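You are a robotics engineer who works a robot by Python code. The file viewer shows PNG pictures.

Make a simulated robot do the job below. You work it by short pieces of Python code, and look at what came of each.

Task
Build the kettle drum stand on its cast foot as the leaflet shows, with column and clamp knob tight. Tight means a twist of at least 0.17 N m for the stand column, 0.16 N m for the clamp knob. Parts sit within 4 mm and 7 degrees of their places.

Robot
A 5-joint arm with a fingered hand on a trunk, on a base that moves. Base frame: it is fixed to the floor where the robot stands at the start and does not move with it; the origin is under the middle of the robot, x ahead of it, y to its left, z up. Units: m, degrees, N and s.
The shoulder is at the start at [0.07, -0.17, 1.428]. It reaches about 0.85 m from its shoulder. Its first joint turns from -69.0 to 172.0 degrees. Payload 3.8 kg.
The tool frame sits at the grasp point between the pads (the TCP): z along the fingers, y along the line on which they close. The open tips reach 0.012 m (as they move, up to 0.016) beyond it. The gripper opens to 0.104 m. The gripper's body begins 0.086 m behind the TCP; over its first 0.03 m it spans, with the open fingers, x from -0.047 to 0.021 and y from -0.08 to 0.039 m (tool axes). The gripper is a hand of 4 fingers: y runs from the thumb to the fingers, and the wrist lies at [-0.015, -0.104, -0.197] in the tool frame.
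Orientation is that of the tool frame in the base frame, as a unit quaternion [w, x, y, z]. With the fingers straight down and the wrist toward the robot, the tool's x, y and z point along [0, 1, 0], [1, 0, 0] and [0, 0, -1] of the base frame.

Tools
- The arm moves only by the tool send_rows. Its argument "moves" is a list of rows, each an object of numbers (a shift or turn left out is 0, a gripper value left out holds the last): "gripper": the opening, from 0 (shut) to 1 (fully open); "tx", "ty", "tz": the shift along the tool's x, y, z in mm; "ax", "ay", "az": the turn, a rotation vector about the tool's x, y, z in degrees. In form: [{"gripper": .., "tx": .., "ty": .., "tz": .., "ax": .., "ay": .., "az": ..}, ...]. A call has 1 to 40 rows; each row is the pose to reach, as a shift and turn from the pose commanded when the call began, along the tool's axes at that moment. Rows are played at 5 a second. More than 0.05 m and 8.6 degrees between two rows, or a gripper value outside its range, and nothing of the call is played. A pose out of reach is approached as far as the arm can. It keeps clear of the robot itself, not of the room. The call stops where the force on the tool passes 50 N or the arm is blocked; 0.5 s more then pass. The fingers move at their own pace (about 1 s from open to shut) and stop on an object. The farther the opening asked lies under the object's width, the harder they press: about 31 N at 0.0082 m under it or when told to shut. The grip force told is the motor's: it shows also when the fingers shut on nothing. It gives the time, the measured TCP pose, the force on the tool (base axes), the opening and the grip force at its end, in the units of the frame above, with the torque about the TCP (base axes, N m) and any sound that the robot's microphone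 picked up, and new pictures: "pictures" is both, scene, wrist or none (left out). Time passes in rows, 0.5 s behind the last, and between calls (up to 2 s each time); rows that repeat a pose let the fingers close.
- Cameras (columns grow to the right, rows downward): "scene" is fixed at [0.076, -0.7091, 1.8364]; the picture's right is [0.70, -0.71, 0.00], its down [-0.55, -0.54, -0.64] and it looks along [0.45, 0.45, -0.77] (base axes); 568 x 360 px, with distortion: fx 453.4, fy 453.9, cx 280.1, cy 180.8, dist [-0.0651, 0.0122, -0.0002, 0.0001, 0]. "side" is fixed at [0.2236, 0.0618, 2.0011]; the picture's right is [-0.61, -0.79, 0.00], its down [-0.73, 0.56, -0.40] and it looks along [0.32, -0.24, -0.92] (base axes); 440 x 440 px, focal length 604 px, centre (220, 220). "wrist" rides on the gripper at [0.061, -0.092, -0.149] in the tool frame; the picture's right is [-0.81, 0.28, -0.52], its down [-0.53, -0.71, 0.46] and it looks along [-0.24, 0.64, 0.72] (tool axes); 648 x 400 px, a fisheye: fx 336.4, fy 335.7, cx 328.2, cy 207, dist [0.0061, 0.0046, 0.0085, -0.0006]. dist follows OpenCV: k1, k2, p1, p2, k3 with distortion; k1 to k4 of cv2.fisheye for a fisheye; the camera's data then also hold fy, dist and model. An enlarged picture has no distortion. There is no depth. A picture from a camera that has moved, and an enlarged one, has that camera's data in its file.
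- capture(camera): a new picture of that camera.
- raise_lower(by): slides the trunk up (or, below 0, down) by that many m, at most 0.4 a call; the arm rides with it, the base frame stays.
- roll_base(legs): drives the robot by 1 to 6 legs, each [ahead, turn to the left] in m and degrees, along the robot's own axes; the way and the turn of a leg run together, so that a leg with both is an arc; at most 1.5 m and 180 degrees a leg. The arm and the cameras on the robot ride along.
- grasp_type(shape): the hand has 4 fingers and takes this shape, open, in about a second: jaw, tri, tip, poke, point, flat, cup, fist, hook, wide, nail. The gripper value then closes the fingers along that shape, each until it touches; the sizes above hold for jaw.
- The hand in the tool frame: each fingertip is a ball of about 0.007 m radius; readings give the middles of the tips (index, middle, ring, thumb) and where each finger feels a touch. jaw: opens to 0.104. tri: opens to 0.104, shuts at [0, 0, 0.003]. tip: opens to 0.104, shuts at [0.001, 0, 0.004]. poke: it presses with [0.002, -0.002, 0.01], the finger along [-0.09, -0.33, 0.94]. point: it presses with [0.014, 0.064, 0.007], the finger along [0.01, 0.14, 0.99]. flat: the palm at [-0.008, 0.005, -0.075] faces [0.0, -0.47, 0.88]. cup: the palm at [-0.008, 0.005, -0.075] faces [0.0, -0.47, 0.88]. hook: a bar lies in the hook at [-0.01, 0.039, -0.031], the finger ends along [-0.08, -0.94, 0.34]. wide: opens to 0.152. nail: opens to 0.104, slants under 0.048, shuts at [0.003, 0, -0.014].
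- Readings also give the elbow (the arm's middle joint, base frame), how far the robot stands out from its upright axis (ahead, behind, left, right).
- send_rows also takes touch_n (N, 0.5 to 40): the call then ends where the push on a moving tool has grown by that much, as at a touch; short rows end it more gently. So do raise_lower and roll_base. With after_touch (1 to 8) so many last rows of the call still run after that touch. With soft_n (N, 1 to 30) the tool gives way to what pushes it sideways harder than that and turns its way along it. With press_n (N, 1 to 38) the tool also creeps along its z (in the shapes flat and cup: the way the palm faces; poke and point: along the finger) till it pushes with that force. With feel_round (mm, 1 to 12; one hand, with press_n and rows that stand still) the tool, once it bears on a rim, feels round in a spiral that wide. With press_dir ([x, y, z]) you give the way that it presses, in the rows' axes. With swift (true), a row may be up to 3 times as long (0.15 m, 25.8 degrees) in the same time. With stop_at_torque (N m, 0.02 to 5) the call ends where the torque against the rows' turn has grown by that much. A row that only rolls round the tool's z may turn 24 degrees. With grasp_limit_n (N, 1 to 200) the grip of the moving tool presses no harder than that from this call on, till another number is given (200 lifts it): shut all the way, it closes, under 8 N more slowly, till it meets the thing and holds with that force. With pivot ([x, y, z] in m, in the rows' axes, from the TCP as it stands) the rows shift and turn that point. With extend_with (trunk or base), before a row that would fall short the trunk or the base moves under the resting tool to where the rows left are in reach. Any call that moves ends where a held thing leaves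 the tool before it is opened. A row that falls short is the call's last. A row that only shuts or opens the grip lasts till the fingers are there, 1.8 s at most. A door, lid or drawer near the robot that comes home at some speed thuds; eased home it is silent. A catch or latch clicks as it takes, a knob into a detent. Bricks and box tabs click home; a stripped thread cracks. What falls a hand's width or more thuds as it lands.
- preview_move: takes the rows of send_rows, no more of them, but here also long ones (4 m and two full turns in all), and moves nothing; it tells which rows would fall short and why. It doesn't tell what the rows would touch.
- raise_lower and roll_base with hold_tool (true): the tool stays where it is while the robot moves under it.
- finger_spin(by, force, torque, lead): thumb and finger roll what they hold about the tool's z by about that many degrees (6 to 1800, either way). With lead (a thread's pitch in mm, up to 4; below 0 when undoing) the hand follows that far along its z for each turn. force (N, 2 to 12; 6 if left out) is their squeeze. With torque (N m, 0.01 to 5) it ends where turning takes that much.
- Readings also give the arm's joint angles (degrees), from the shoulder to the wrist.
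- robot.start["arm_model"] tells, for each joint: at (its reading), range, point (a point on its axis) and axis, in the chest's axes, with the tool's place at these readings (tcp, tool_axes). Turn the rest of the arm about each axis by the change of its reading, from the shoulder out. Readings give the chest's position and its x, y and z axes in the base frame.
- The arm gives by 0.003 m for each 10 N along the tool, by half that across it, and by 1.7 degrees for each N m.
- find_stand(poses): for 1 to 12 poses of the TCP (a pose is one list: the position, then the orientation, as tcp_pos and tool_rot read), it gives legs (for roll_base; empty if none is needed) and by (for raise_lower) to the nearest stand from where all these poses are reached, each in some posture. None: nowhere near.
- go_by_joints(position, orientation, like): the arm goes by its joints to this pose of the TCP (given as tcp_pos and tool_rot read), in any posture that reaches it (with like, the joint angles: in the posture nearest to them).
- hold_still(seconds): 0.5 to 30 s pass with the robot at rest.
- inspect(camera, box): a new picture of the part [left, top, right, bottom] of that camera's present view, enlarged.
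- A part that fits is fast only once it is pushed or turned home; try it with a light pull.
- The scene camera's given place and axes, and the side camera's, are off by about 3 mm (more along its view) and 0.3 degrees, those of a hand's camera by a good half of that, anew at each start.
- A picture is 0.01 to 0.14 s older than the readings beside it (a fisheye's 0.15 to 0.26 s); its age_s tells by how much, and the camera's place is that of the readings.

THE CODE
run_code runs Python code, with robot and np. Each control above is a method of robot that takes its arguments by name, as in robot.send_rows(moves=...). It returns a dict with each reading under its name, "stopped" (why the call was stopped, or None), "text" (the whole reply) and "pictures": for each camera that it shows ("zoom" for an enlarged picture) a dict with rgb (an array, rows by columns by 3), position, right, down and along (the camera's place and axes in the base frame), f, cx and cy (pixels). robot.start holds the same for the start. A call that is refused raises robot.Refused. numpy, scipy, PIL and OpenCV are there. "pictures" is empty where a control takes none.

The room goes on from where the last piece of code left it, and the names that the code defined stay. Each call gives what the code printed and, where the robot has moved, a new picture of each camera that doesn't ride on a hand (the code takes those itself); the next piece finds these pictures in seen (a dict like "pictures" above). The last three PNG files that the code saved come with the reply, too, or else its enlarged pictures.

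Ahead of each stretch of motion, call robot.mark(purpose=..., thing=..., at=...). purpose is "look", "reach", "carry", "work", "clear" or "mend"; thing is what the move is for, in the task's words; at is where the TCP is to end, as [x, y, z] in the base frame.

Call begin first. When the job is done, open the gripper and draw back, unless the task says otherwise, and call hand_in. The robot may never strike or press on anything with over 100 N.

Request:
begin()

```text
The code runs in /workdir/runs/start0.
time: 0.0
tcp_pos: [0.2863, -0.3227, 0.9846]
tool_rot: [0.0, 0.707, 0.707, 0.0]
contact_force: [-0.1, -0.3, -0.3]
wrist_torque: [-0.02, 0.03, 0.0]
grip_width: 0.1037
gripper_force: 0.1
shape: jaw
fingertips: [[0.0062, 0.0585, 0.0028], [-0.0111, 0.059, 0.0044], [-0.0282, 0.0589, -0.0002], [-0.0007, -0.0595, 0.0022]]
joint angles: [-53.0, 70.9, 0.0, 130.7, 0.0, -40.6, 70.9]
elbow: [-0.0019, -0.4909, 1.3373]
trunk travel left (down, up): [-0.881, 0.059]
robot x, y, heading: [-0.0014, -0.0003, 0.1]
stands out: [0.363, 0.272, 0.309, 0.568]
chest position: [-0.0006, -0.0011, 1.4278]
chest axes: [[1.0, 0.0, 0.0], [0.0, 1.0, 0.0003], [0.0, -0.0003, 1.0]]
at 0 s; pictures: scene, side
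```

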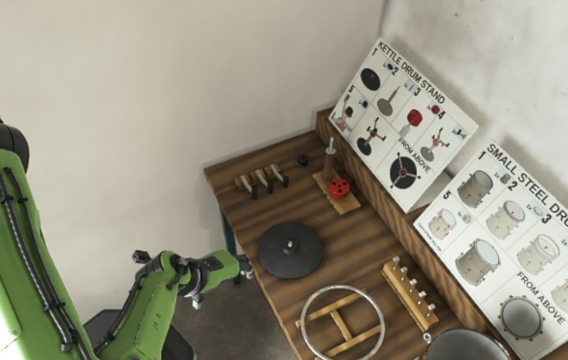

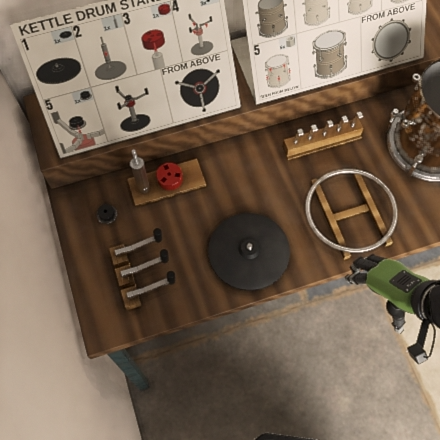

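```python
from PIL import Image
def sv(p,name): Image.fromarray(p['rgb']).save(name)
r=robot.inspect(camera='side',box=[10,0,250,165]); sv(r['pictures']['zoom'],'a.png'); print(r['text'])
r=robot.inspect(camera='scene',box=[325,35,485,215]); sv(r['pictures']['zoom'],'b.png')
r=robot.inspect(camera='side',box=[80,135,300,320]); sv(r['pictures']['zoom'],'c.png')
print(robot.start.keys()); print(robot.start['arm_model'])
```

```text
1.83 times; it has an f, cx and cy of its own
dict_keys(['stopped', 'text', 'time', 'tcp_pos', 'tool_rot', 'contact_force', 'wrist_torque', 'grip_width', 'gripper_force', 'shape', 'fingertips', 'joint angles', 'elbow', 'trunk travel left (down, up)', 'robot x, y, heading', 'stands out', 'chest position', 'chest axes', 'pictures', 'arm_model'])
{'at': [-52.99, 70.87, 0.0, 130.65, 0.0, -40.65, 70.88], 'range': [[-66.0, 170.0], [-23.0, 147.0], [0.0, 0.0], [2.0, 144.0], [0.0, 0.0], [-115.0, 115.0], [-172.0, 172.0]], 'point': [[0.07, -0.1001, 0.0001], [0.07, -0.1692, 0.0001], [0.0433, -0.2655, -0.02], [-0.001, -0.49, -0.0904], [0.0616, -0.4555, -0.1536], [0.1825, -0.3368, -0.2457], [0.2156, -0.3368, -0.2896]], 'axis': [[0.0, -1.0, 0.0003], [-0.6019, 0.0002, 0.7986], [0.0, 0.0, 0.0], [0.7545, -0.3275, 0.5688], [0.0, 0.0, 0.0], [0.7545, -0.3275, 0.5688], [0.6019, -0.0001, -0.7985]], 'slides': [False, False, False, False, False, False, False], 'tcp': [0.287, -0.3219, -0.4429], 'tool_axes': [[0.0, 1.0, -0.0002], [1.0, 0.0, 0.0002], [0.0002, -0.0002, -1.0]]}
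at 0 s; pictures: a.png, b.png, c.png
```

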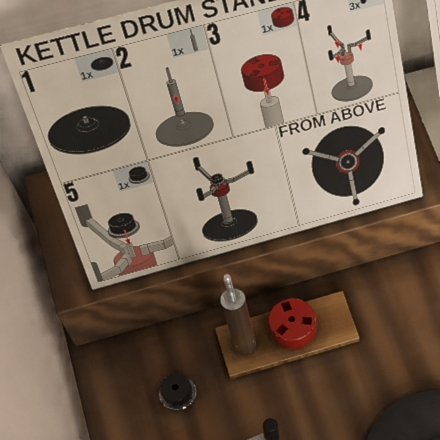

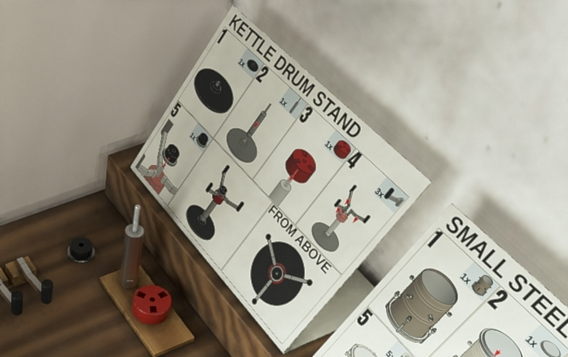

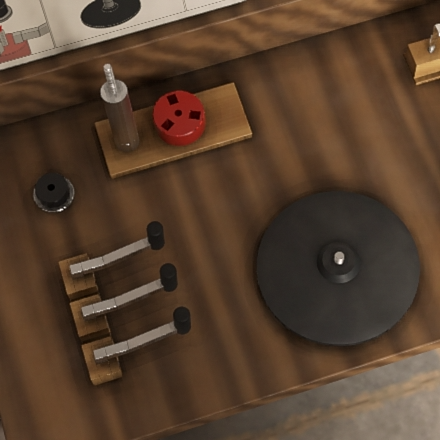

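```python
def zoom(cam,box,name,scale=2):
    r=robot.inspect(camera=cam,box=box); p=r['pictures']['zoom']
    im=Image.fromarray(p['rgb']); im=im.resize((im.width*scale,im.height*scale),Image.BICUBIC); im.save(name)
    return p
z1=zoom('side',[165,0,240,75],'a.png')
z2=zoom('side',[40,85,115,160],'b.png')
z3=zoom('side',[95,70,170,145],'c.png')
```

```text
at 0 s; pictures: a.png, b.png, c.png
```

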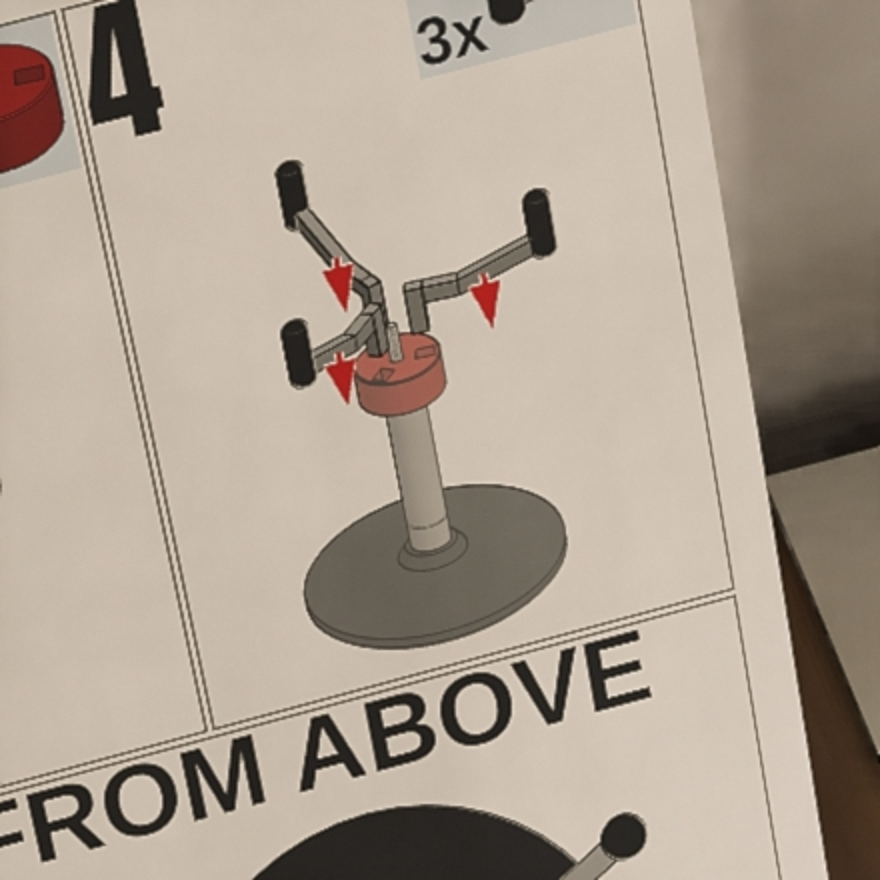

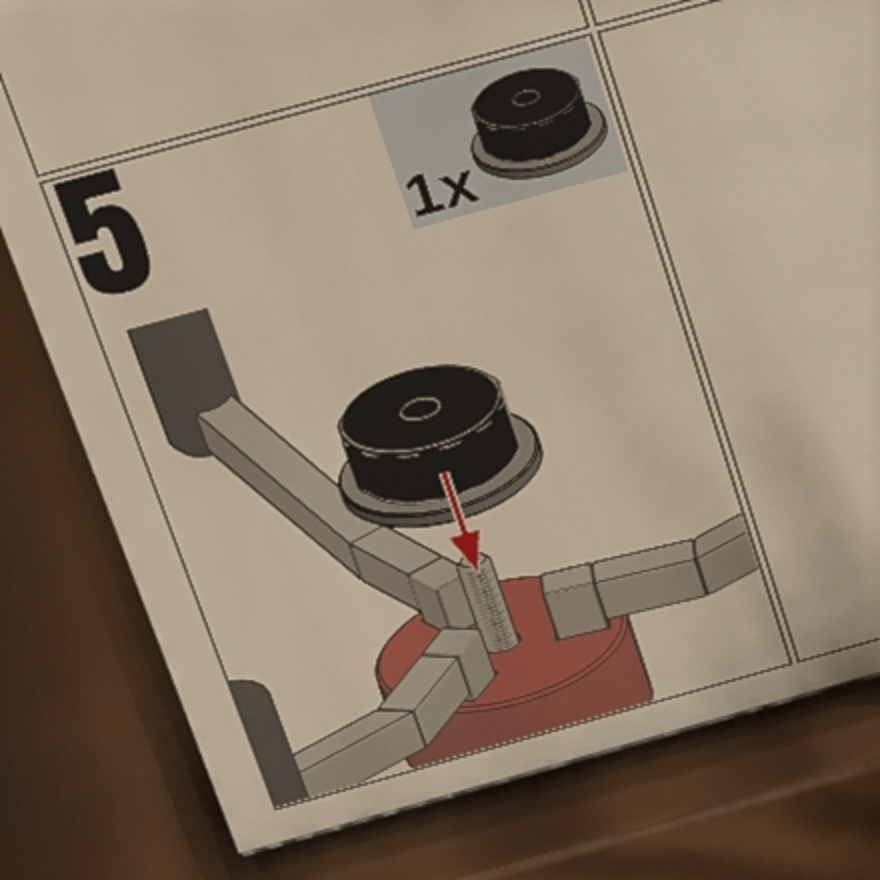

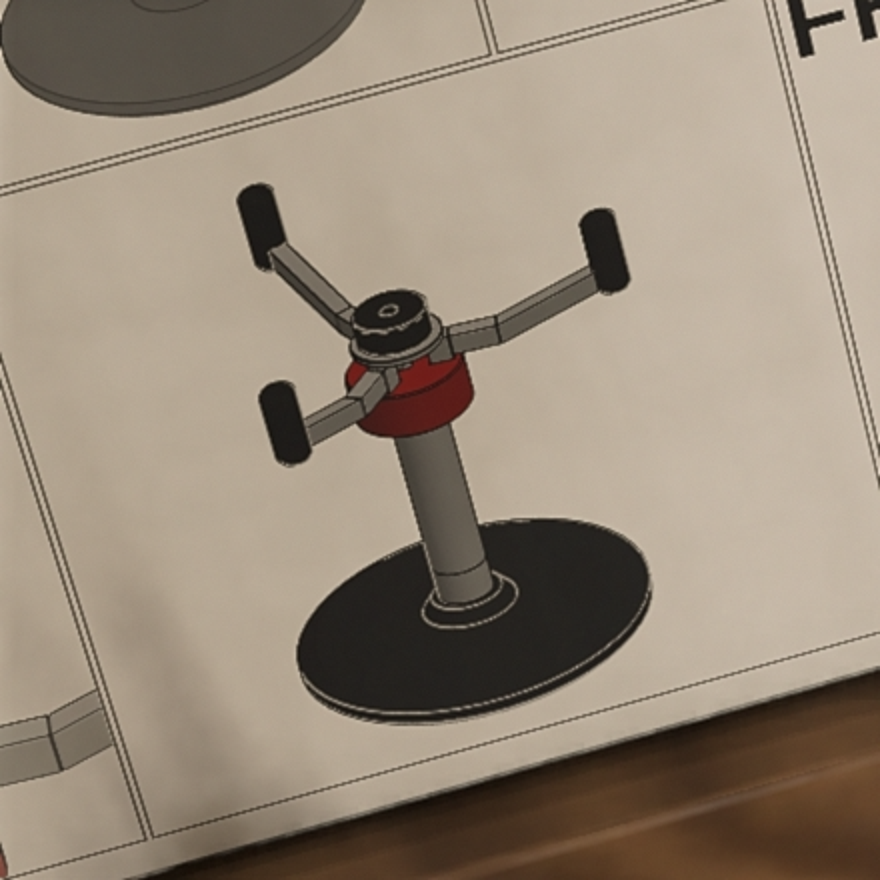

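```python
z1=zoom('side',[162,50,237,125],'a.png')
z2=zoom('side',[70,10,145,85],'b.png')
z3=zoom('side',[115,0,190,75],'c.png')
```

```text
at 0 s; pictures: a.png, b.png, c.png
```

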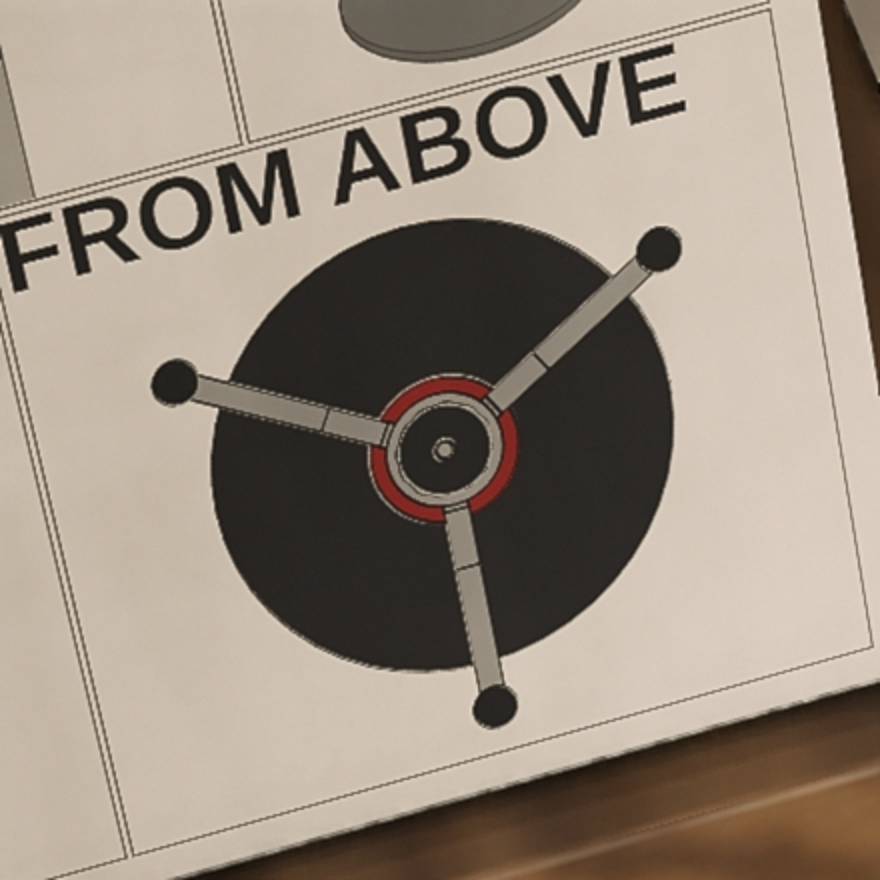

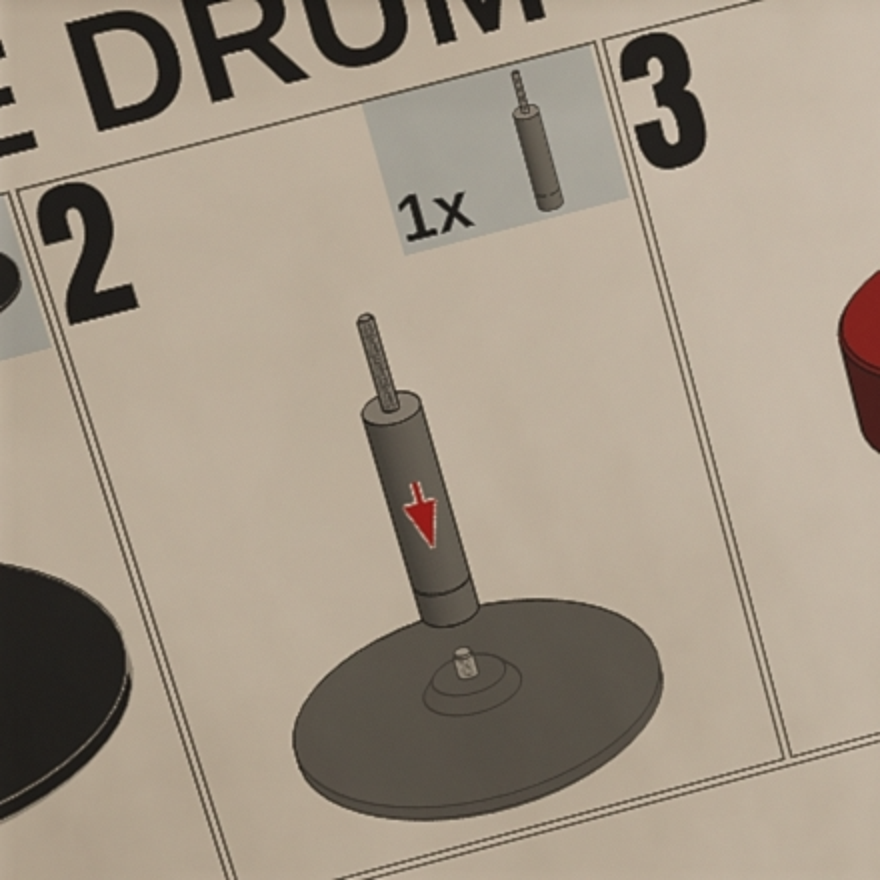

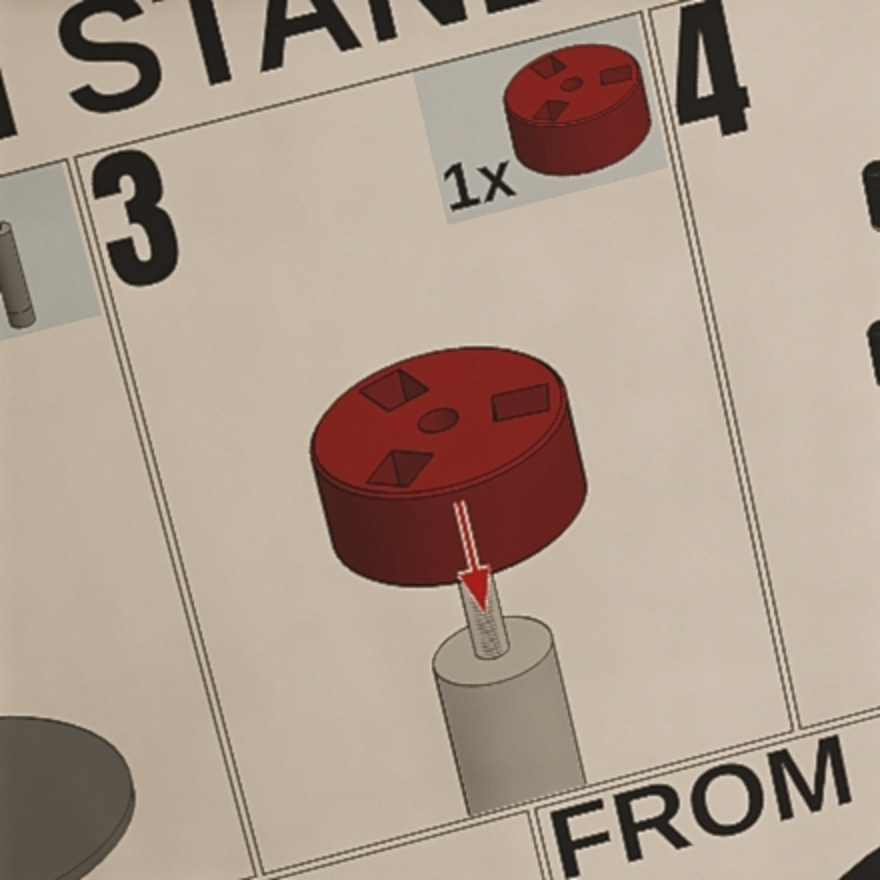

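```python
Zs1=zoom('side',[120,140,195,215],'a.png')
Zs2=zoom('side',[102,222,192,312],'b.png')
Zs3=zoom('side',[202,205,296,299],'c.png')
for p in (Zs1,Zs2,Zs3): print({k:v for k,v in p.items() if k!='rgb'},p['rgb'].shape)
```

```text
{'position': array([0.2236, 0.0618, 2.0011]), 'right': array([-0.6101, -0.7924,  0.    ]), 'down': array([-0.7268,  0.5596, -0.3983]), 'along': array([ 0.3156, -0.243 , -0.9173]), 'f': 3546.1, 'cx': 586.7, 'cy': 469.3, 'age_s': 0.123} (440, 440, 3)
{'position': array([0.2236, 0.0618, 2.0011]), 'right': array([-0.6101, -0.7924,  0.    ]), 'down': array([-0.7268,  0.5596, -0.3983]), 'along': array([ 0.3156, -0.243 , -0.9173]), 'f': 2955.1, 'cx': 576.9, 'cy': -9.8, 'age_s': 0.123} (440, 440, 3)
{'position': array([0.2236, 0.0618, 2.0011]), 'right': array([-0.6101, -0.7924,  0.    ]), 'down': array([-0.7268,  0.5596, -0.3983]), 'along': array([ 0.3156, -0.243 , -0.9173]), 'f': 2829.3, 'cx': 84.3, 'cy': 70.2, 'age_s': 0.123} (440, 440, 3)
at 0 s; pictures: a.png, b.png, c.png
```

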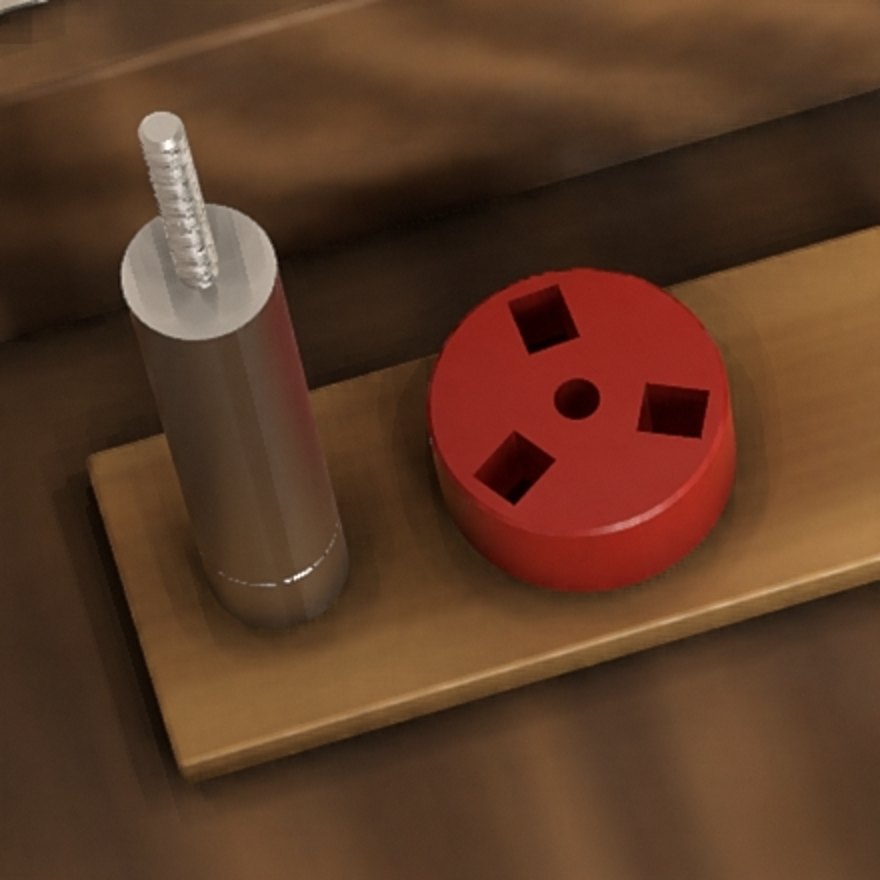

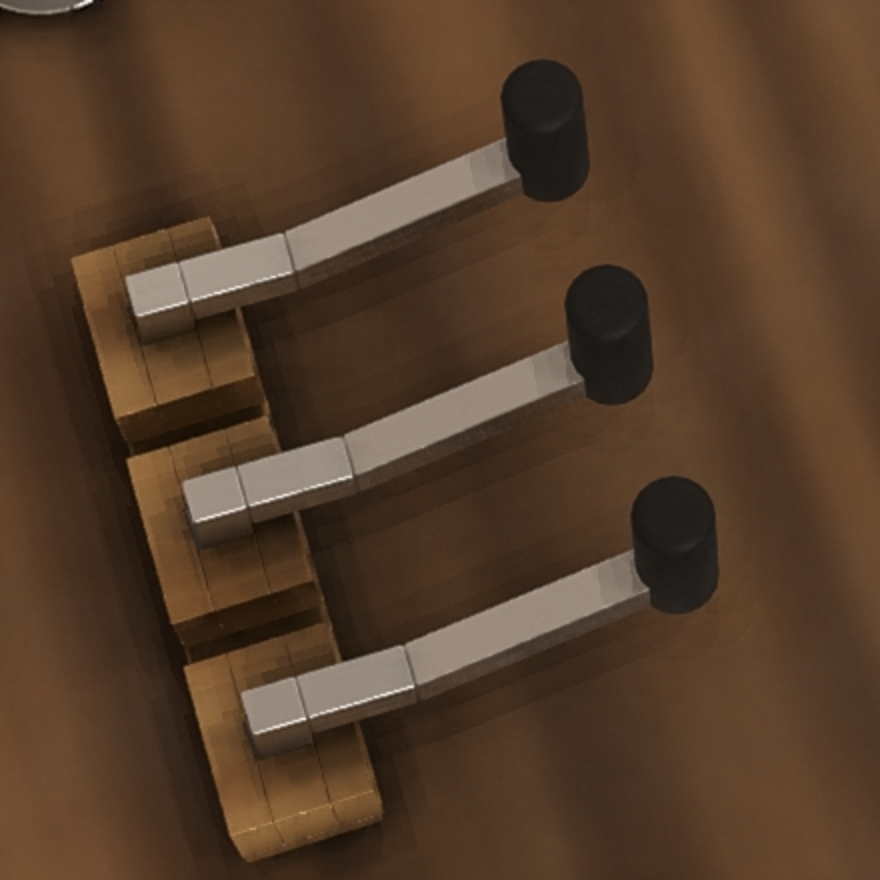

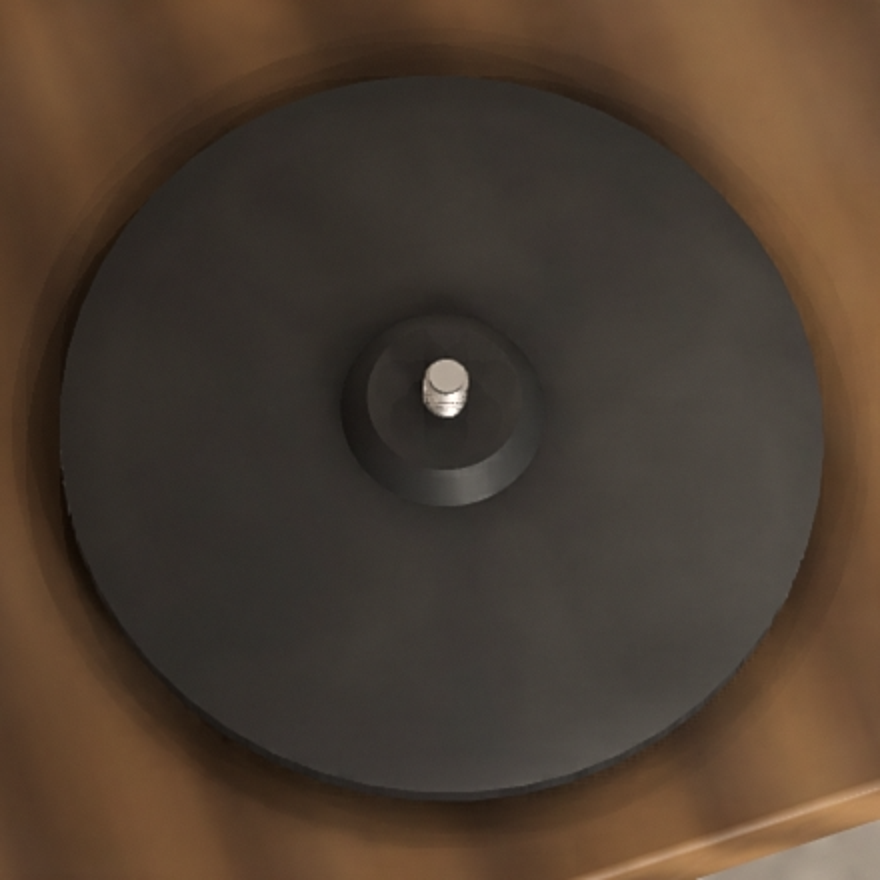

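```python
Zc1=zoom('scene',[270,132,396,212],'a.png')
Zc2=zoom('scene',[222,145,317,205],'b.png')
Zc3=zoom('scene',[240,218,342,283],'c.png')
for p in (Zc1,Zc2,Zc3): print({k:v for k,v in p.items() if k!='rgb'},p['rgb'].shape)
```

```text
{'position': array([ 0.076 , -0.7091,  1.8364]), 'right': array([ 0.7047, -0.7095,  0.    ]), 'down': array([-0.5458, -0.5421, -0.639 ]), 'along': array([ 0.4534,  0.4503, -0.7692]), 'f': 2018.2, 'cx': 47.0, 'cy': 217.8, 'age_s': 0.117} (357, 568, 3)
{'position': array([ 0.076 , -0.7091,  1.8364]), 'right': array([ 0.7047, -0.7095,  0.    ]), 'down': array([-0.5458, -0.5421, -0.639 ]), 'along': array([ 0.4534,  0.4503, -0.7692]), 'f': 2702.2, 'cx': 347.2, 'cy': 213.1, 'age_s': 0.117} (357, 568, 3)
{'position': array([ 0.076 , -0.7091,  1.8364]), 'right': array([ 0.7047, -0.7095,  0.    ]), 'down': array([-0.5458, -0.5421, -0.639 ]), 'along': array([ 0.4534,  0.4503, -0.7692]), 'f': 2480.0, 'cx': 224.0, 'cy': -203.6, 'age_s': 0.117} (357, 568, 3)
at 0 s; pictures: a.png, b.png, c.png
```

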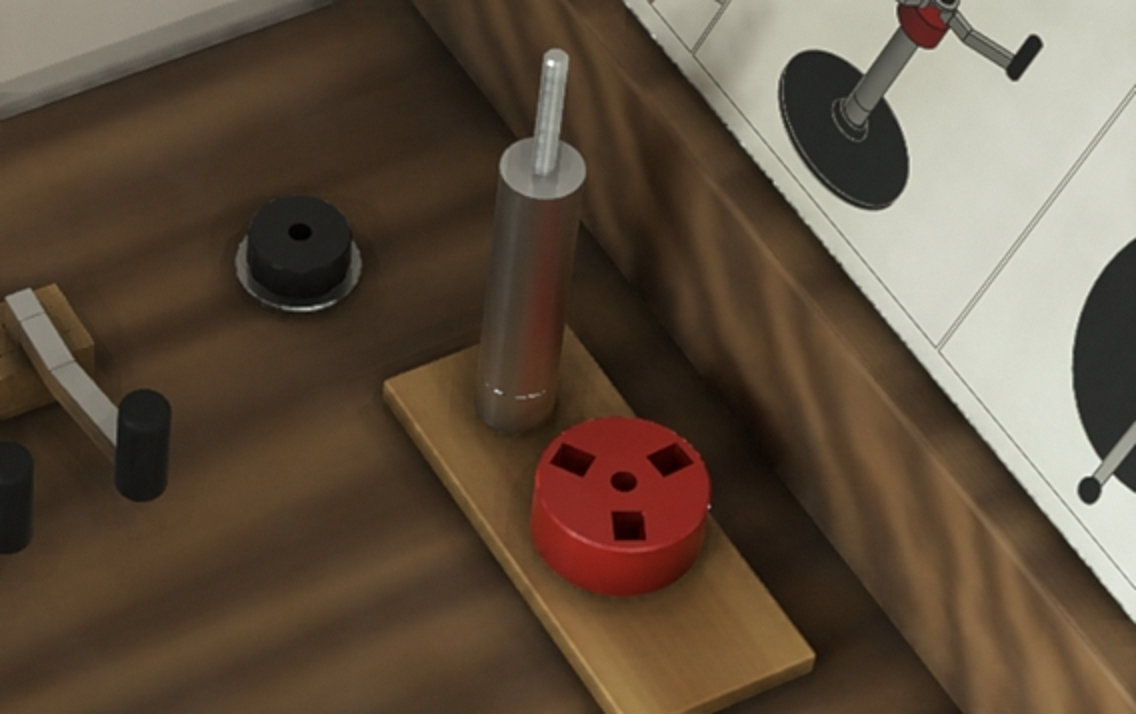

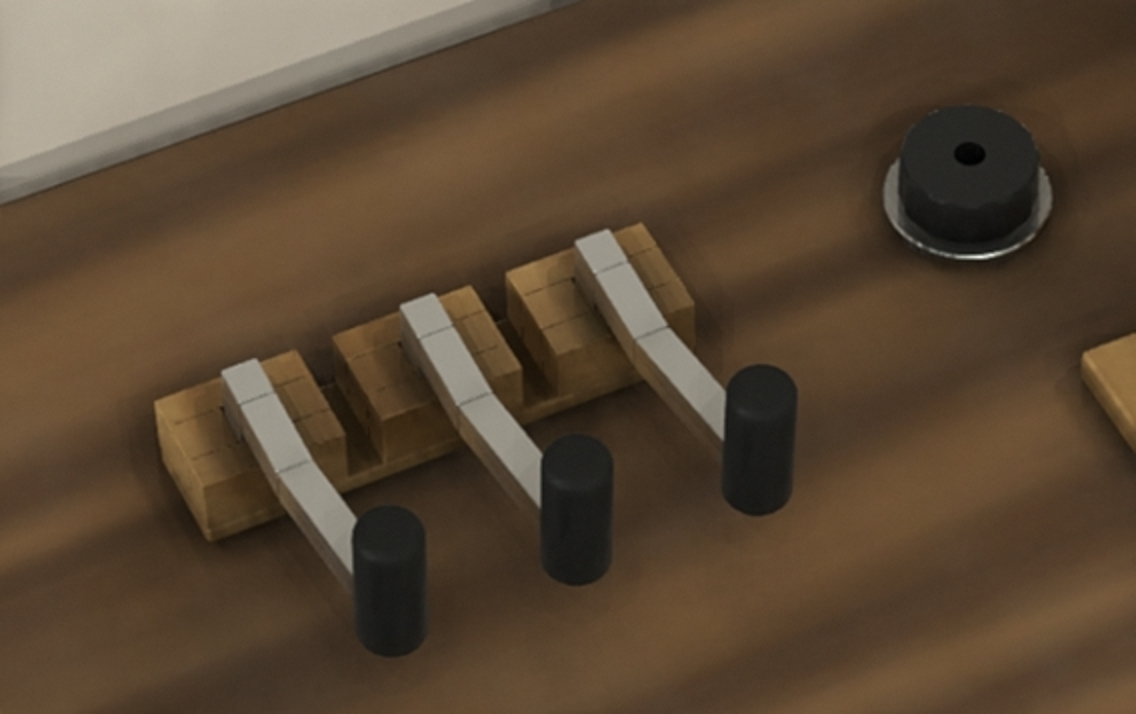

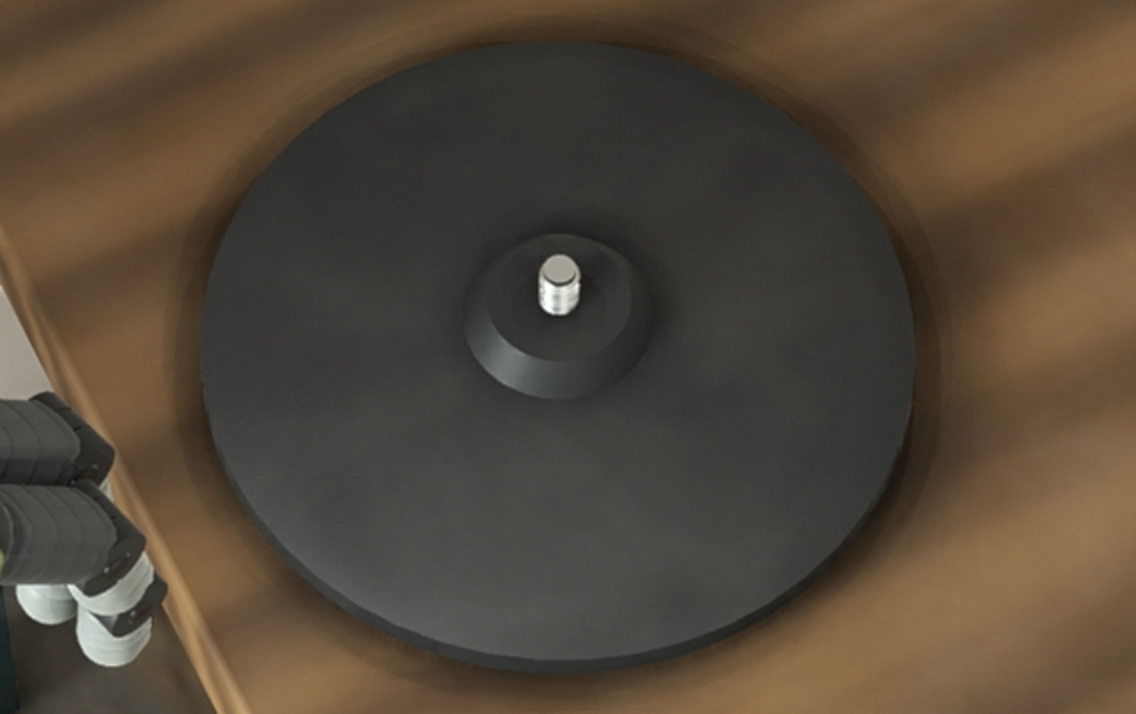

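```python
np.set_printoptions(precision=4,suppress=True,linewidth=160)
def ray(p,uv,s=2):
    u,v=uv[0]/s,uv[1]/s
    d=p['along']+p['right']*(u-p['cx'])/p['f']+p['down']*(v-p['cy'])/p.get('fy',p['f'])
    return np.array(p['position']),d/np.linalg.norm(d)
def tri(*rs):
    A=np.zeros((3,3));b=np.zeros(3)
    for o,d in rs:
        M=np.eye(3)-np.outer(d,d);A+=M;b+=M@o
    x=np.linalg.solve(A,b)
    return x,[round(float(np.linalg.norm(np.cross(x-o,d)))*1000,2) for o,d in rs]
def onz(r,z):
    o,d=r; return o+d*(z-o[2])/d[2]
def proj(p,X,s=2):
    v=np.array(X)-p['position']; z=v@p['along']
    return np.array([p['cx']+p['f']*(v@p['right'])/z,p['cy']+p.get('fy',p['f'])*(v@p['down'])/z])*s
pairs={'coltip':((Zs1,(161,130)),(Zc1,(556,58))),
'colsh':((Zs1,(199.5,272)),(Zc1,(542.5,168))),
'hubc':((Zs1,(577,399)),(Zc1,(623.5,481))),
'hubA':((Zs1,(544,319)),(Zc1,(670,460))),
'hubB':((Zs1,(674,410)),(Zc1,(628,525))),
'hubC':((Zs1,(515,468)),(Zc1,(572,460))),
'stud':((Zs3,(446,376)),(Zc3,(559.5,268))),
'boss':((Zs3,(445,392)),(Zc3,(559,297))),
'a1peg':((Zs2,(157,291)),(Zc2,(601,250))),
'a2peg':((Zs2,(214,495)),(Zc2,(426,315))),
'a3peg':((Zs2,(273,705)),(Zc2,(248,382))),
'a1bend':((Zs2,(289,252)),(Zc2,(652,334))),
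'a2bend':((Zs2,(348,456)),(Zc2,(476,399))),
'a3bend':((Zs2,(409,666)),(Zc2,(293,467))),
'a1tip':((Zs2,(542,96)),(Zc2,(761,389))),
'a2tip':((Zs2,(607,302)),(Zc2,(577,460))),
'a3tip':((Zs2,(673,514)),(Zc2,(389,533))),
'board1':((Zs1,(90,458)),(Zc1,(567,326))),
'board2':((Zs1,(186,768)),(Zc1,(385,383))),
'rack1':((Zs2,(73,257)),(Zc2,(641,224))),
'rack3':((Zs2,(232,835)),(Zc2,(155,401))),
}
P={}
for k,(a,b) in pairs.items():
    x,e=tri(ray(*a),ray(*b));P[k]=x;print(k,x,e)
Zs4=zoom('side',[72,178,145,251],'a.png')
Zw=robot.capture(camera='wrist')['pictures']['wrist']; sv(Zw,'b.png');print({k:v for k,v in Zw.items() if k!='rgb'})
```

```text
coltip [ 0.8186 -0.1755  0.9346] [0.96, 0.96]
colsh [ 0.8183 -0.1756  0.8846] [1.12, 1.12]
hubc [ 0.8001 -0.237   0.7926] [1.23, 1.23]
hubA [ 0.8182 -0.2421  0.7925] [1.18, 1.18]
hubB [ 0.7866 -0.2502  0.7929] [1.19, 1.19]
hubC [ 0.7952 -0.2189  0.7925] [1.1, 1.1]
stud [ 0.5538 -0.2717  0.798 ] [1.13, 1.13]
boss [ 0.5538 -0.2723  0.7857] [0.71, 0.71]
a1peg [ 0.7133 -0.0412  0.7956] [0.99, 0.99]
a2peg [ 0.667  -0.0249  0.795 ] [0.75, 0.75]
a3peg [ 0.6207 -0.0087  0.794 ] [0.53, 0.53]
a1bend [ 0.704  -0.0693  0.7933] [0.81, 0.81]
a2bend [ 0.6576 -0.0529  0.793 ] [0.9, 0.9]
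a3bend [ 0.6106 -0.0364  0.7928] [0.53, 0.53]
a1tip [ 0.6834 -0.1273  0.8372] [1.1, 1.1]
a2tip [ 0.637  -0.1112  0.8365] [1.0, 1.0]
a3tip [ 0.5908 -0.095   0.8355] [0.81, 0.81]
board1 [ 0.8641 -0.1617  0.7587] [1.19, 1.19]
board2 [ 0.7939 -0.1375  0.7658] [1.34, 1.34]
rack1 [ 0.7371 -0.0322  0.78  ] [0.55, 0.55]
rack3 [0.6073 0.0134 0.7792] [0.64, 0.64]
{'position': array([ 0.196 , -0.2619,  1.135 ]), 'right': array([ 0.2747, -0.8112,  0.5163]), 'down': array([-0.7139, -0.5317, -0.4556]), 'along': array([ 0.6441, -0.2435, -0.7252]), 'f': 336.4, 'cx': 328.2, 'cy': 207.0, 'fy': 335.7, 'dist': array([ 0.0061,  0.0046,  0.0085, -0.0006]), 'model': 'fisheye', 'age_s': 0.239}
at 0 s; pictures: a.png, b.png
```

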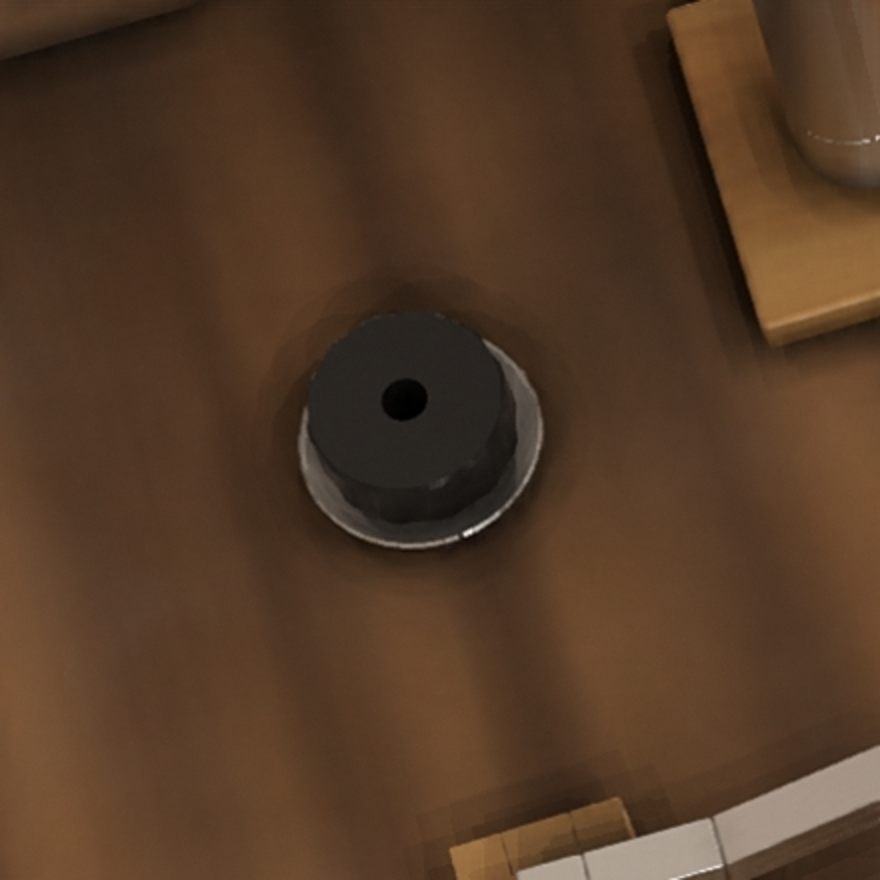

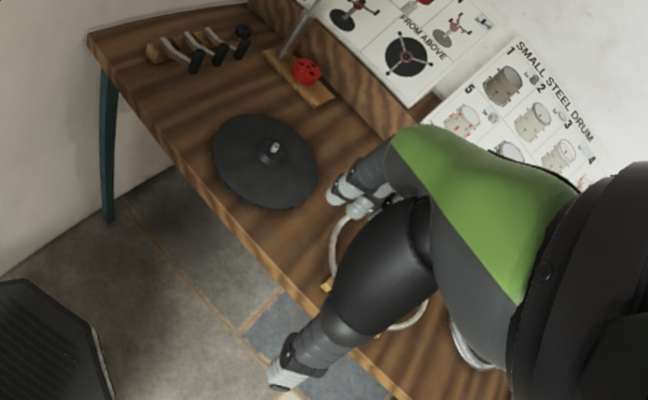

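```python
P['knob'],e=tri(ray(Zs4,(404.5,399.5)),ray(Zc2,(969.5,153.5)));print('knob',P['knob'],e)
print('washer',tri(ray(Zs4,(421,437)),ray(Zc2,(968,197))))
def dia(p,a,b,z): return np.linalg.norm(onz(ray(p,a),z)-onz(ray(p,b),z))*1000
print('col dia',dia(Zs1,(122,275),(278,268),.8846),'rod',dia(Zs1,(139,135),(184,131),.93))
print('hub dia',dia(Zs1,(428,400),(731,400),.7926),'hole',dia(Zs1,(554,399),(600,399),.7926))
print('socket',dia(Zs1,(648,382),(709,388),.7926),dia(Zs1,(709,388),(701,438),.7926))
print('peg',dia(Zs2,(125,276),(179,263),.795),dia(Zs2,(125,276),(135,318),.795))
print('knob',dia(Zs4,(308,400),(502,400),P['knob'][2]),'washer',dia(Zs4,(299,440),(543,432),.757),'hole',dia(Zs4,(382,400),(427,400),P['knob'][2]))
print('foot',dia(Zs3,(61,435),(823,435),.765),'stud',dia(Zs3,(423,385),(469,385),.795),'boss',dia(Zs3,(368,392),(522,392),.785))
S0=robot.start['pictures']
Zs5=zoom('side',[0,0,440,440],'a.png'); Zc5=zoom('scene',[0,0,568,360],'b.png')
Zc6=zoom('scene',[0,110,300,360],'c.png')
```

```text
knob [ 0.8179 -0.0744  0.777 ] [0.9, 0.9]
washer (array([ 0.8181, -0.0745,  0.7597]), [0.98, 0.98])
col dia 27.872878160251364 rod 7.789157870164835
hub dia 58.208338408970405 hole 8.837468971773468
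socket 11.837630539734922 10.882808542907602
peg 11.948892978343359 10.136469912405856
knob 35.760028653462705 washer 45.51877934587387 hole 8.2948520072465
foot 177.46220856477694 stud 10.49230601781346 boss 35.39899153502812
at 0 s; pictures: a.png, b.png, c.png
```

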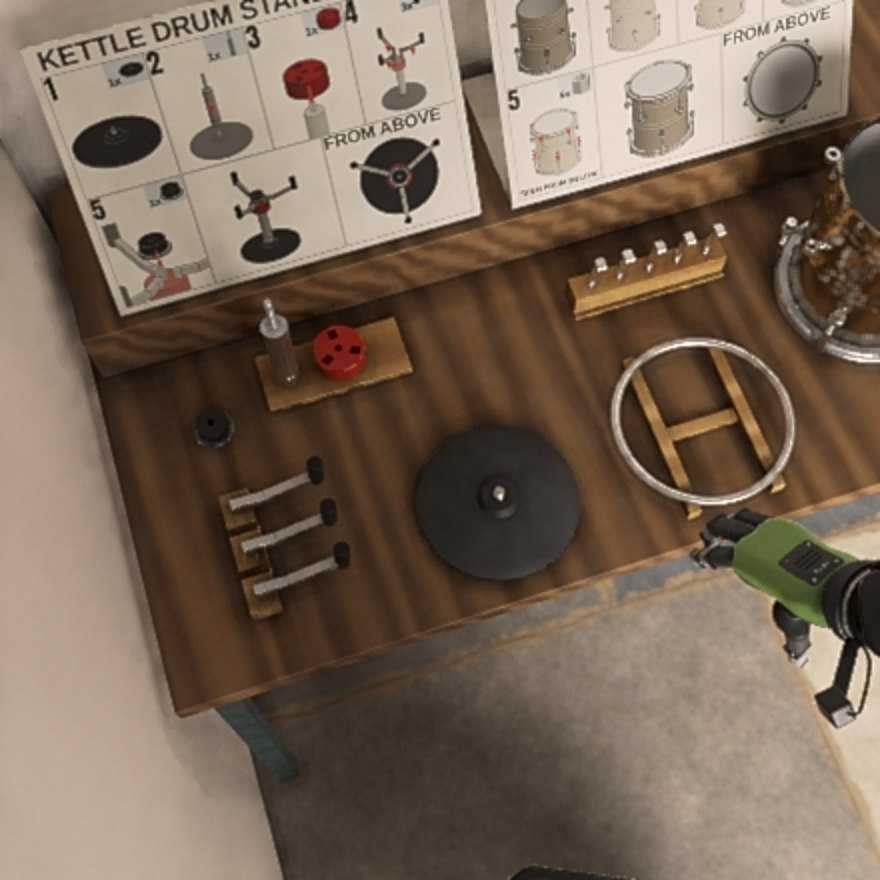

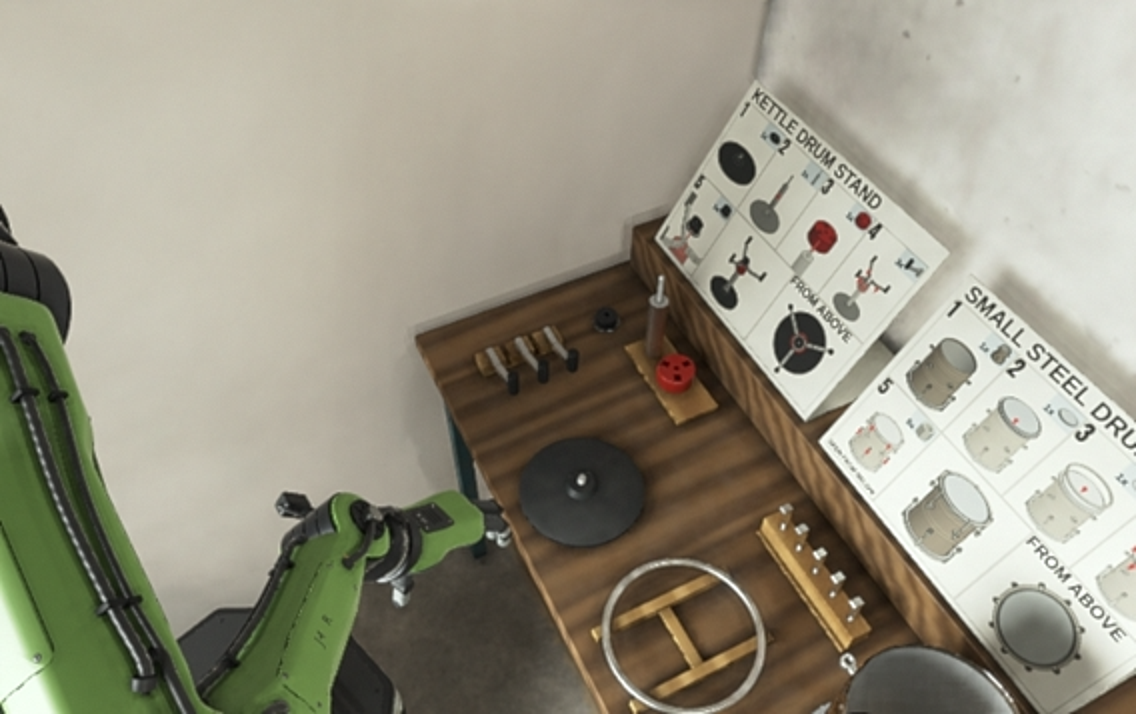

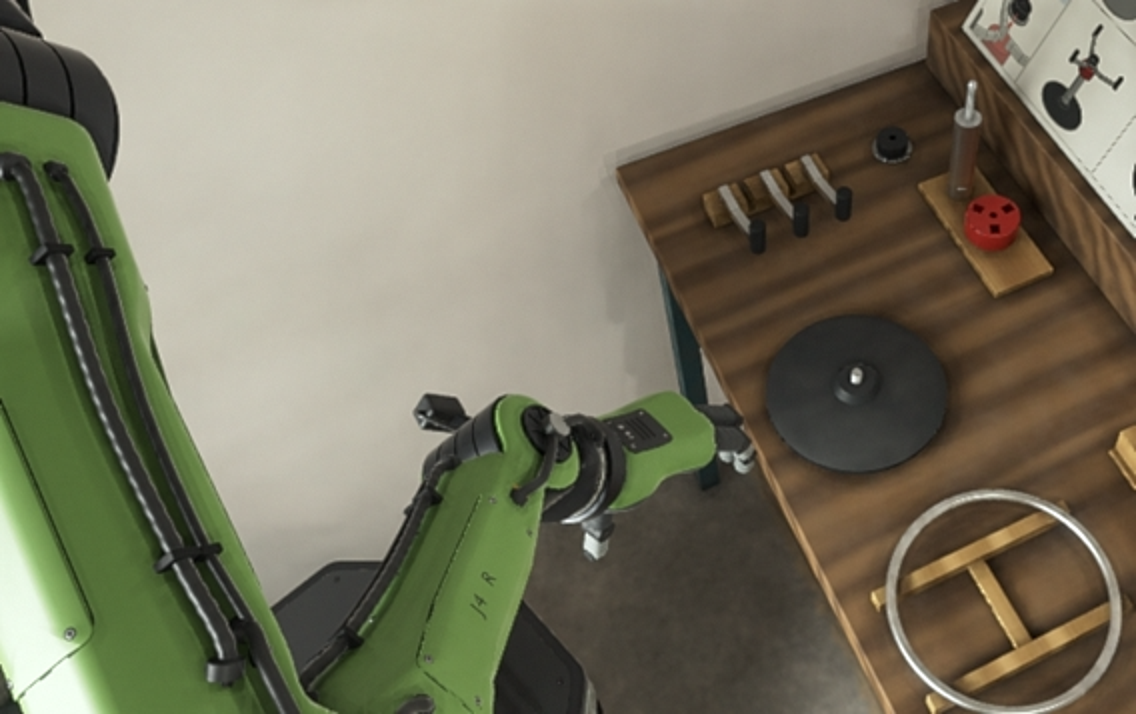

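```python
print('corner',tri(ray(Zs5,(178,712)),ray(Zc6,(617,167))))
print('backcorner',tri(ray(Zs5,(101,377)),ray(Zc6,(927,62))))
print('ledge top',tri(ray(Zs5,(85,343)),ray(Zc6,(931,11))))
print('leaf BL',tri(ray(Zs5,(121,315)),ray(Zc5,(655,238))))
print('leaf BR',tri(ray(Zs5,(481,214)),ray(Zc5,(806,421))))
print('leaf TL',tri(ray(Zs5,(23,49)),ray(Zc5,(757,80))))
print('edge',onz(ray(Zs5,(880,489)),.755),onz(ray(Zs5,(500,603)),.755))
print('leg foot',tri(ray(Zs5,(287,778)),ray(Zc6,(710,487))))
print('robot base',onz(ray(Zs5,(525,868)),.3),onz(ray(Zc6,(333,562)),.3),tri(ray(Zs5,(525,868)),ray(Zc6,(333,562))))
from scipy.spatial.transform import Rotation as Rot
from scipy.optimize import least_squares
AM=robot.start['arm_model']
q0=np.array(AM['at']);pts=np.array(AM['point']);axs=np.array(AM['axis']);rng=np.array(AM['range'])
T0=np.array(AM['tcp']);R0=np.array(AM['tool_axes']).T
act=[0,1,3,5,6]
def rodr(a,th):
    a=a/np.linalg.norm(a);K=np.array([[0,-a[2],a[1]],[a[2],0,-a[0]],[-a[1],a[0],0]])
    return np.eye(3)+np.sin(th)*K+(1-np.cos(th))*K@K
def fk(q5,full=False):
    R=np.eye(3);t=np.zeros(3);J=[]
    for i,j in enumerate(act):
        J.append(R@pts[j]+t)
        Rj=rodr(axs[j],np.radians(q5[i]-q0[j]));tj=pts[j]-Rj@pts[j]
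        t=R@tj+t;R=R@Rj
    if full: return R@T0+t,R@R0,J
    return R@T0+t,R@R0
print(fk(q0[act],True))
print(fk(np.zeros(5),True))
def Rdown(yaw):
    # yaw = heading of the tool's y (thumb->fingers) in the base frame
    c,s=np.cos(np.radians(yaw)),np.sin(np.radians(yaw))
    y=np.array([c,s,0]);z=np.array([0,0,-1.]);x=np.cross(y,z)
    return np.array([x,y,z]).T
def quat(R):
    q=Rot.from_matrix(R).as_quat();return [float(q[3]),float(q[0]),float(q[1]),float(q[2])]
def Rq(q): return Rot.from_quat([q[1],q[2],q[3],q[0]]).as_matrix()
print(Rdown(0),quat(Rdown(0)))
```

```text
corner (array([0.576 , 0.129 , 0.7577]), [1.3, 1.3])
backcorner (array([ 0.9523, -0.0078,  0.7584]), [1.4, 1.4])
ledge top (array([ 0.9476, -0.0108,  0.8457]), [1.89, 1.89])
leaf BL (array([ 0.9483, -0.0589,  0.8523]), [1.09, 1.09])
leaf BR (array([ 0.8148, -0.4513,  0.8488]), [2.08, 2.08])
leaf TL (array([ 1.0878, -0.1095,  1.108 ]), [1.51, 1.51])
edge [ 0.3091 -0.6174  0.755 ] [ 0.464  -0.2037  0.755 ]
leg foot (array([ 0.6006,  0.0873, -0.0119]), [6.07, 6.07])
robot base [ 0.2483 -0.0999  0.3   ] [0.106  0.2167 0.3   ] (array([ 0.1694, -0.0562,  0.7531]), [72.26, 72.26])
(array([ 0.287 , -0.3219, -0.4429]), array([[ 0.    ,  1.    ,  0.0002],
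       [ 1.    ,  0.    , -0.0002],
       [-0.0002,  0.0002, -1.    ]]), [array([ 0.07  , -0.1001,  0.0001]), array([ 0.07  , -0.1692,  0.0001]), array([-0.001 , -0.49  , -0.0904]), array([ 0.1825, -0.3368, -0.2457]), array([ 0.2156, -0.3368, -0.2896])])
(array([ 0.0346, -0.1545, -0.8433]), array([[-0.0001,  0.7987, -0.6018],
       [ 1.    , -0.0002, -0.0003],
       [-0.0004, -0.6018, -0.7987]]), [array([ 0.07  , -0.1001,  0.0001]), array([ 0.07  , -0.1692,  0.0001]), array([ 0.0996, -0.1693, -0.3394]), array([ 0.0699, -0.1694, -0.6229]), array([ 0.0699, -0.1694, -0.6779])])
[[-0.  1.  0.]
 [ 1.  0.  0.]
 [ 0.  0. -1.]] [0.0, 0.7071067811865475, 0.7071067811865475, 0.0]
at 0 s; pictures: none, as the robot has not moved
```

```python
print('wall foot',onz(ray(Zs5,(262,780)),0),onz(ray(Zs5,(284,878)),0))
lo=rng[act,0];hi=rng[act,1]
def Rz(a):
    c,s=np.cos(np.radians(a)),np.sin(np.radians(a));return np.array([[c,-s,0],[s,c,0],[0,0,1.]])
def ik6(pos,R,base,seeds=None,n=12,zr=(0.55,1.485)):
    Rb=Rz(base[2]);sols=[]
    Rt=Rb.T@R;pt=Rb.T@(np.array(pos)-np.array([base[0],base[1],0]))
    def res(x):
        p,Rr=fk(x[:5]);return np.r_[(p+[0,0,x[5]]-pt)*100,Rot.from_matrix(Rr.T@Rt).as_rotvec()*30]
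    rs=np.random.RandomState(0)
    if seeds is None: seeds=[np.r_[rs.uniform(lo,hi),rs.uniform(1.0,1.45)] for _ in range(n)]
    for s in seeds:
        s=np.clip(s,np.r_[lo,zr[0]]+1e-4,np.r_[hi,zr[1]]-1e-4)
        r=least_squares(res,s,bounds=(np.r_[lo,zr[0]],np.r_[hi,zr[1]]),x_scale=[30]*5+[.2],max_nfev=60)
        if r.cost<1e-4 and not any(np.abs(r.x[:5]-o[:5]).max()<2 for o in sols): sols.append(r.x)
    return sols
import time
t=time.time()
for name,pos in [('col',[.8184,-.1755,.87]),('hub',[.8,-.237,.78]),('knob',[.818,-.0744,.77]),('a1',[.708,-.055,.79]),('a3',[.616,-.022,.79]),('foot',[.5538,-.272,.91])]:
    for yaw in (-20,0,20,40,60):
        s=ik6(pos,Rdown(yaw),(0,0,0),n=6)
        print(name,yaw,[np.round(x,2).tolist() for x in s])
print(time.time()-t)
```

```text
wall foot [0.6144 0.1222 0.    ] [0.4705 0.1787 0.    ]
col -20 []
col 0 []
col 20 []
col 40 []
col 60 []
hub -20 []
hub 0 []
hub 20 []
hub 40 []
hub 60 []
knob -20 []
knob 0 []
knob 20 []
knob 40 []
knob 60 []
a1 -20 []
a1 0 []
a1 20 []
a1 40 []
a1 60 []
a3 -20 []
a3 0 [[126.93, -12.28, 14.7, -104.63, 12.29, 0.56]]
a3 20 [[25.4, -12.07, 69.57, -59.88, -18.26, 1.28]]
a3 40 []
a3 60 []
foot -20 [[12.01, 12.88, 91.12, -68.36, 21.28, 1.39]]
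foot 0 []
foot 20 []
foot 40 []
foot 60 []
9.08048701286316
at 0 s; pictures: none, as the robot has not moved
```

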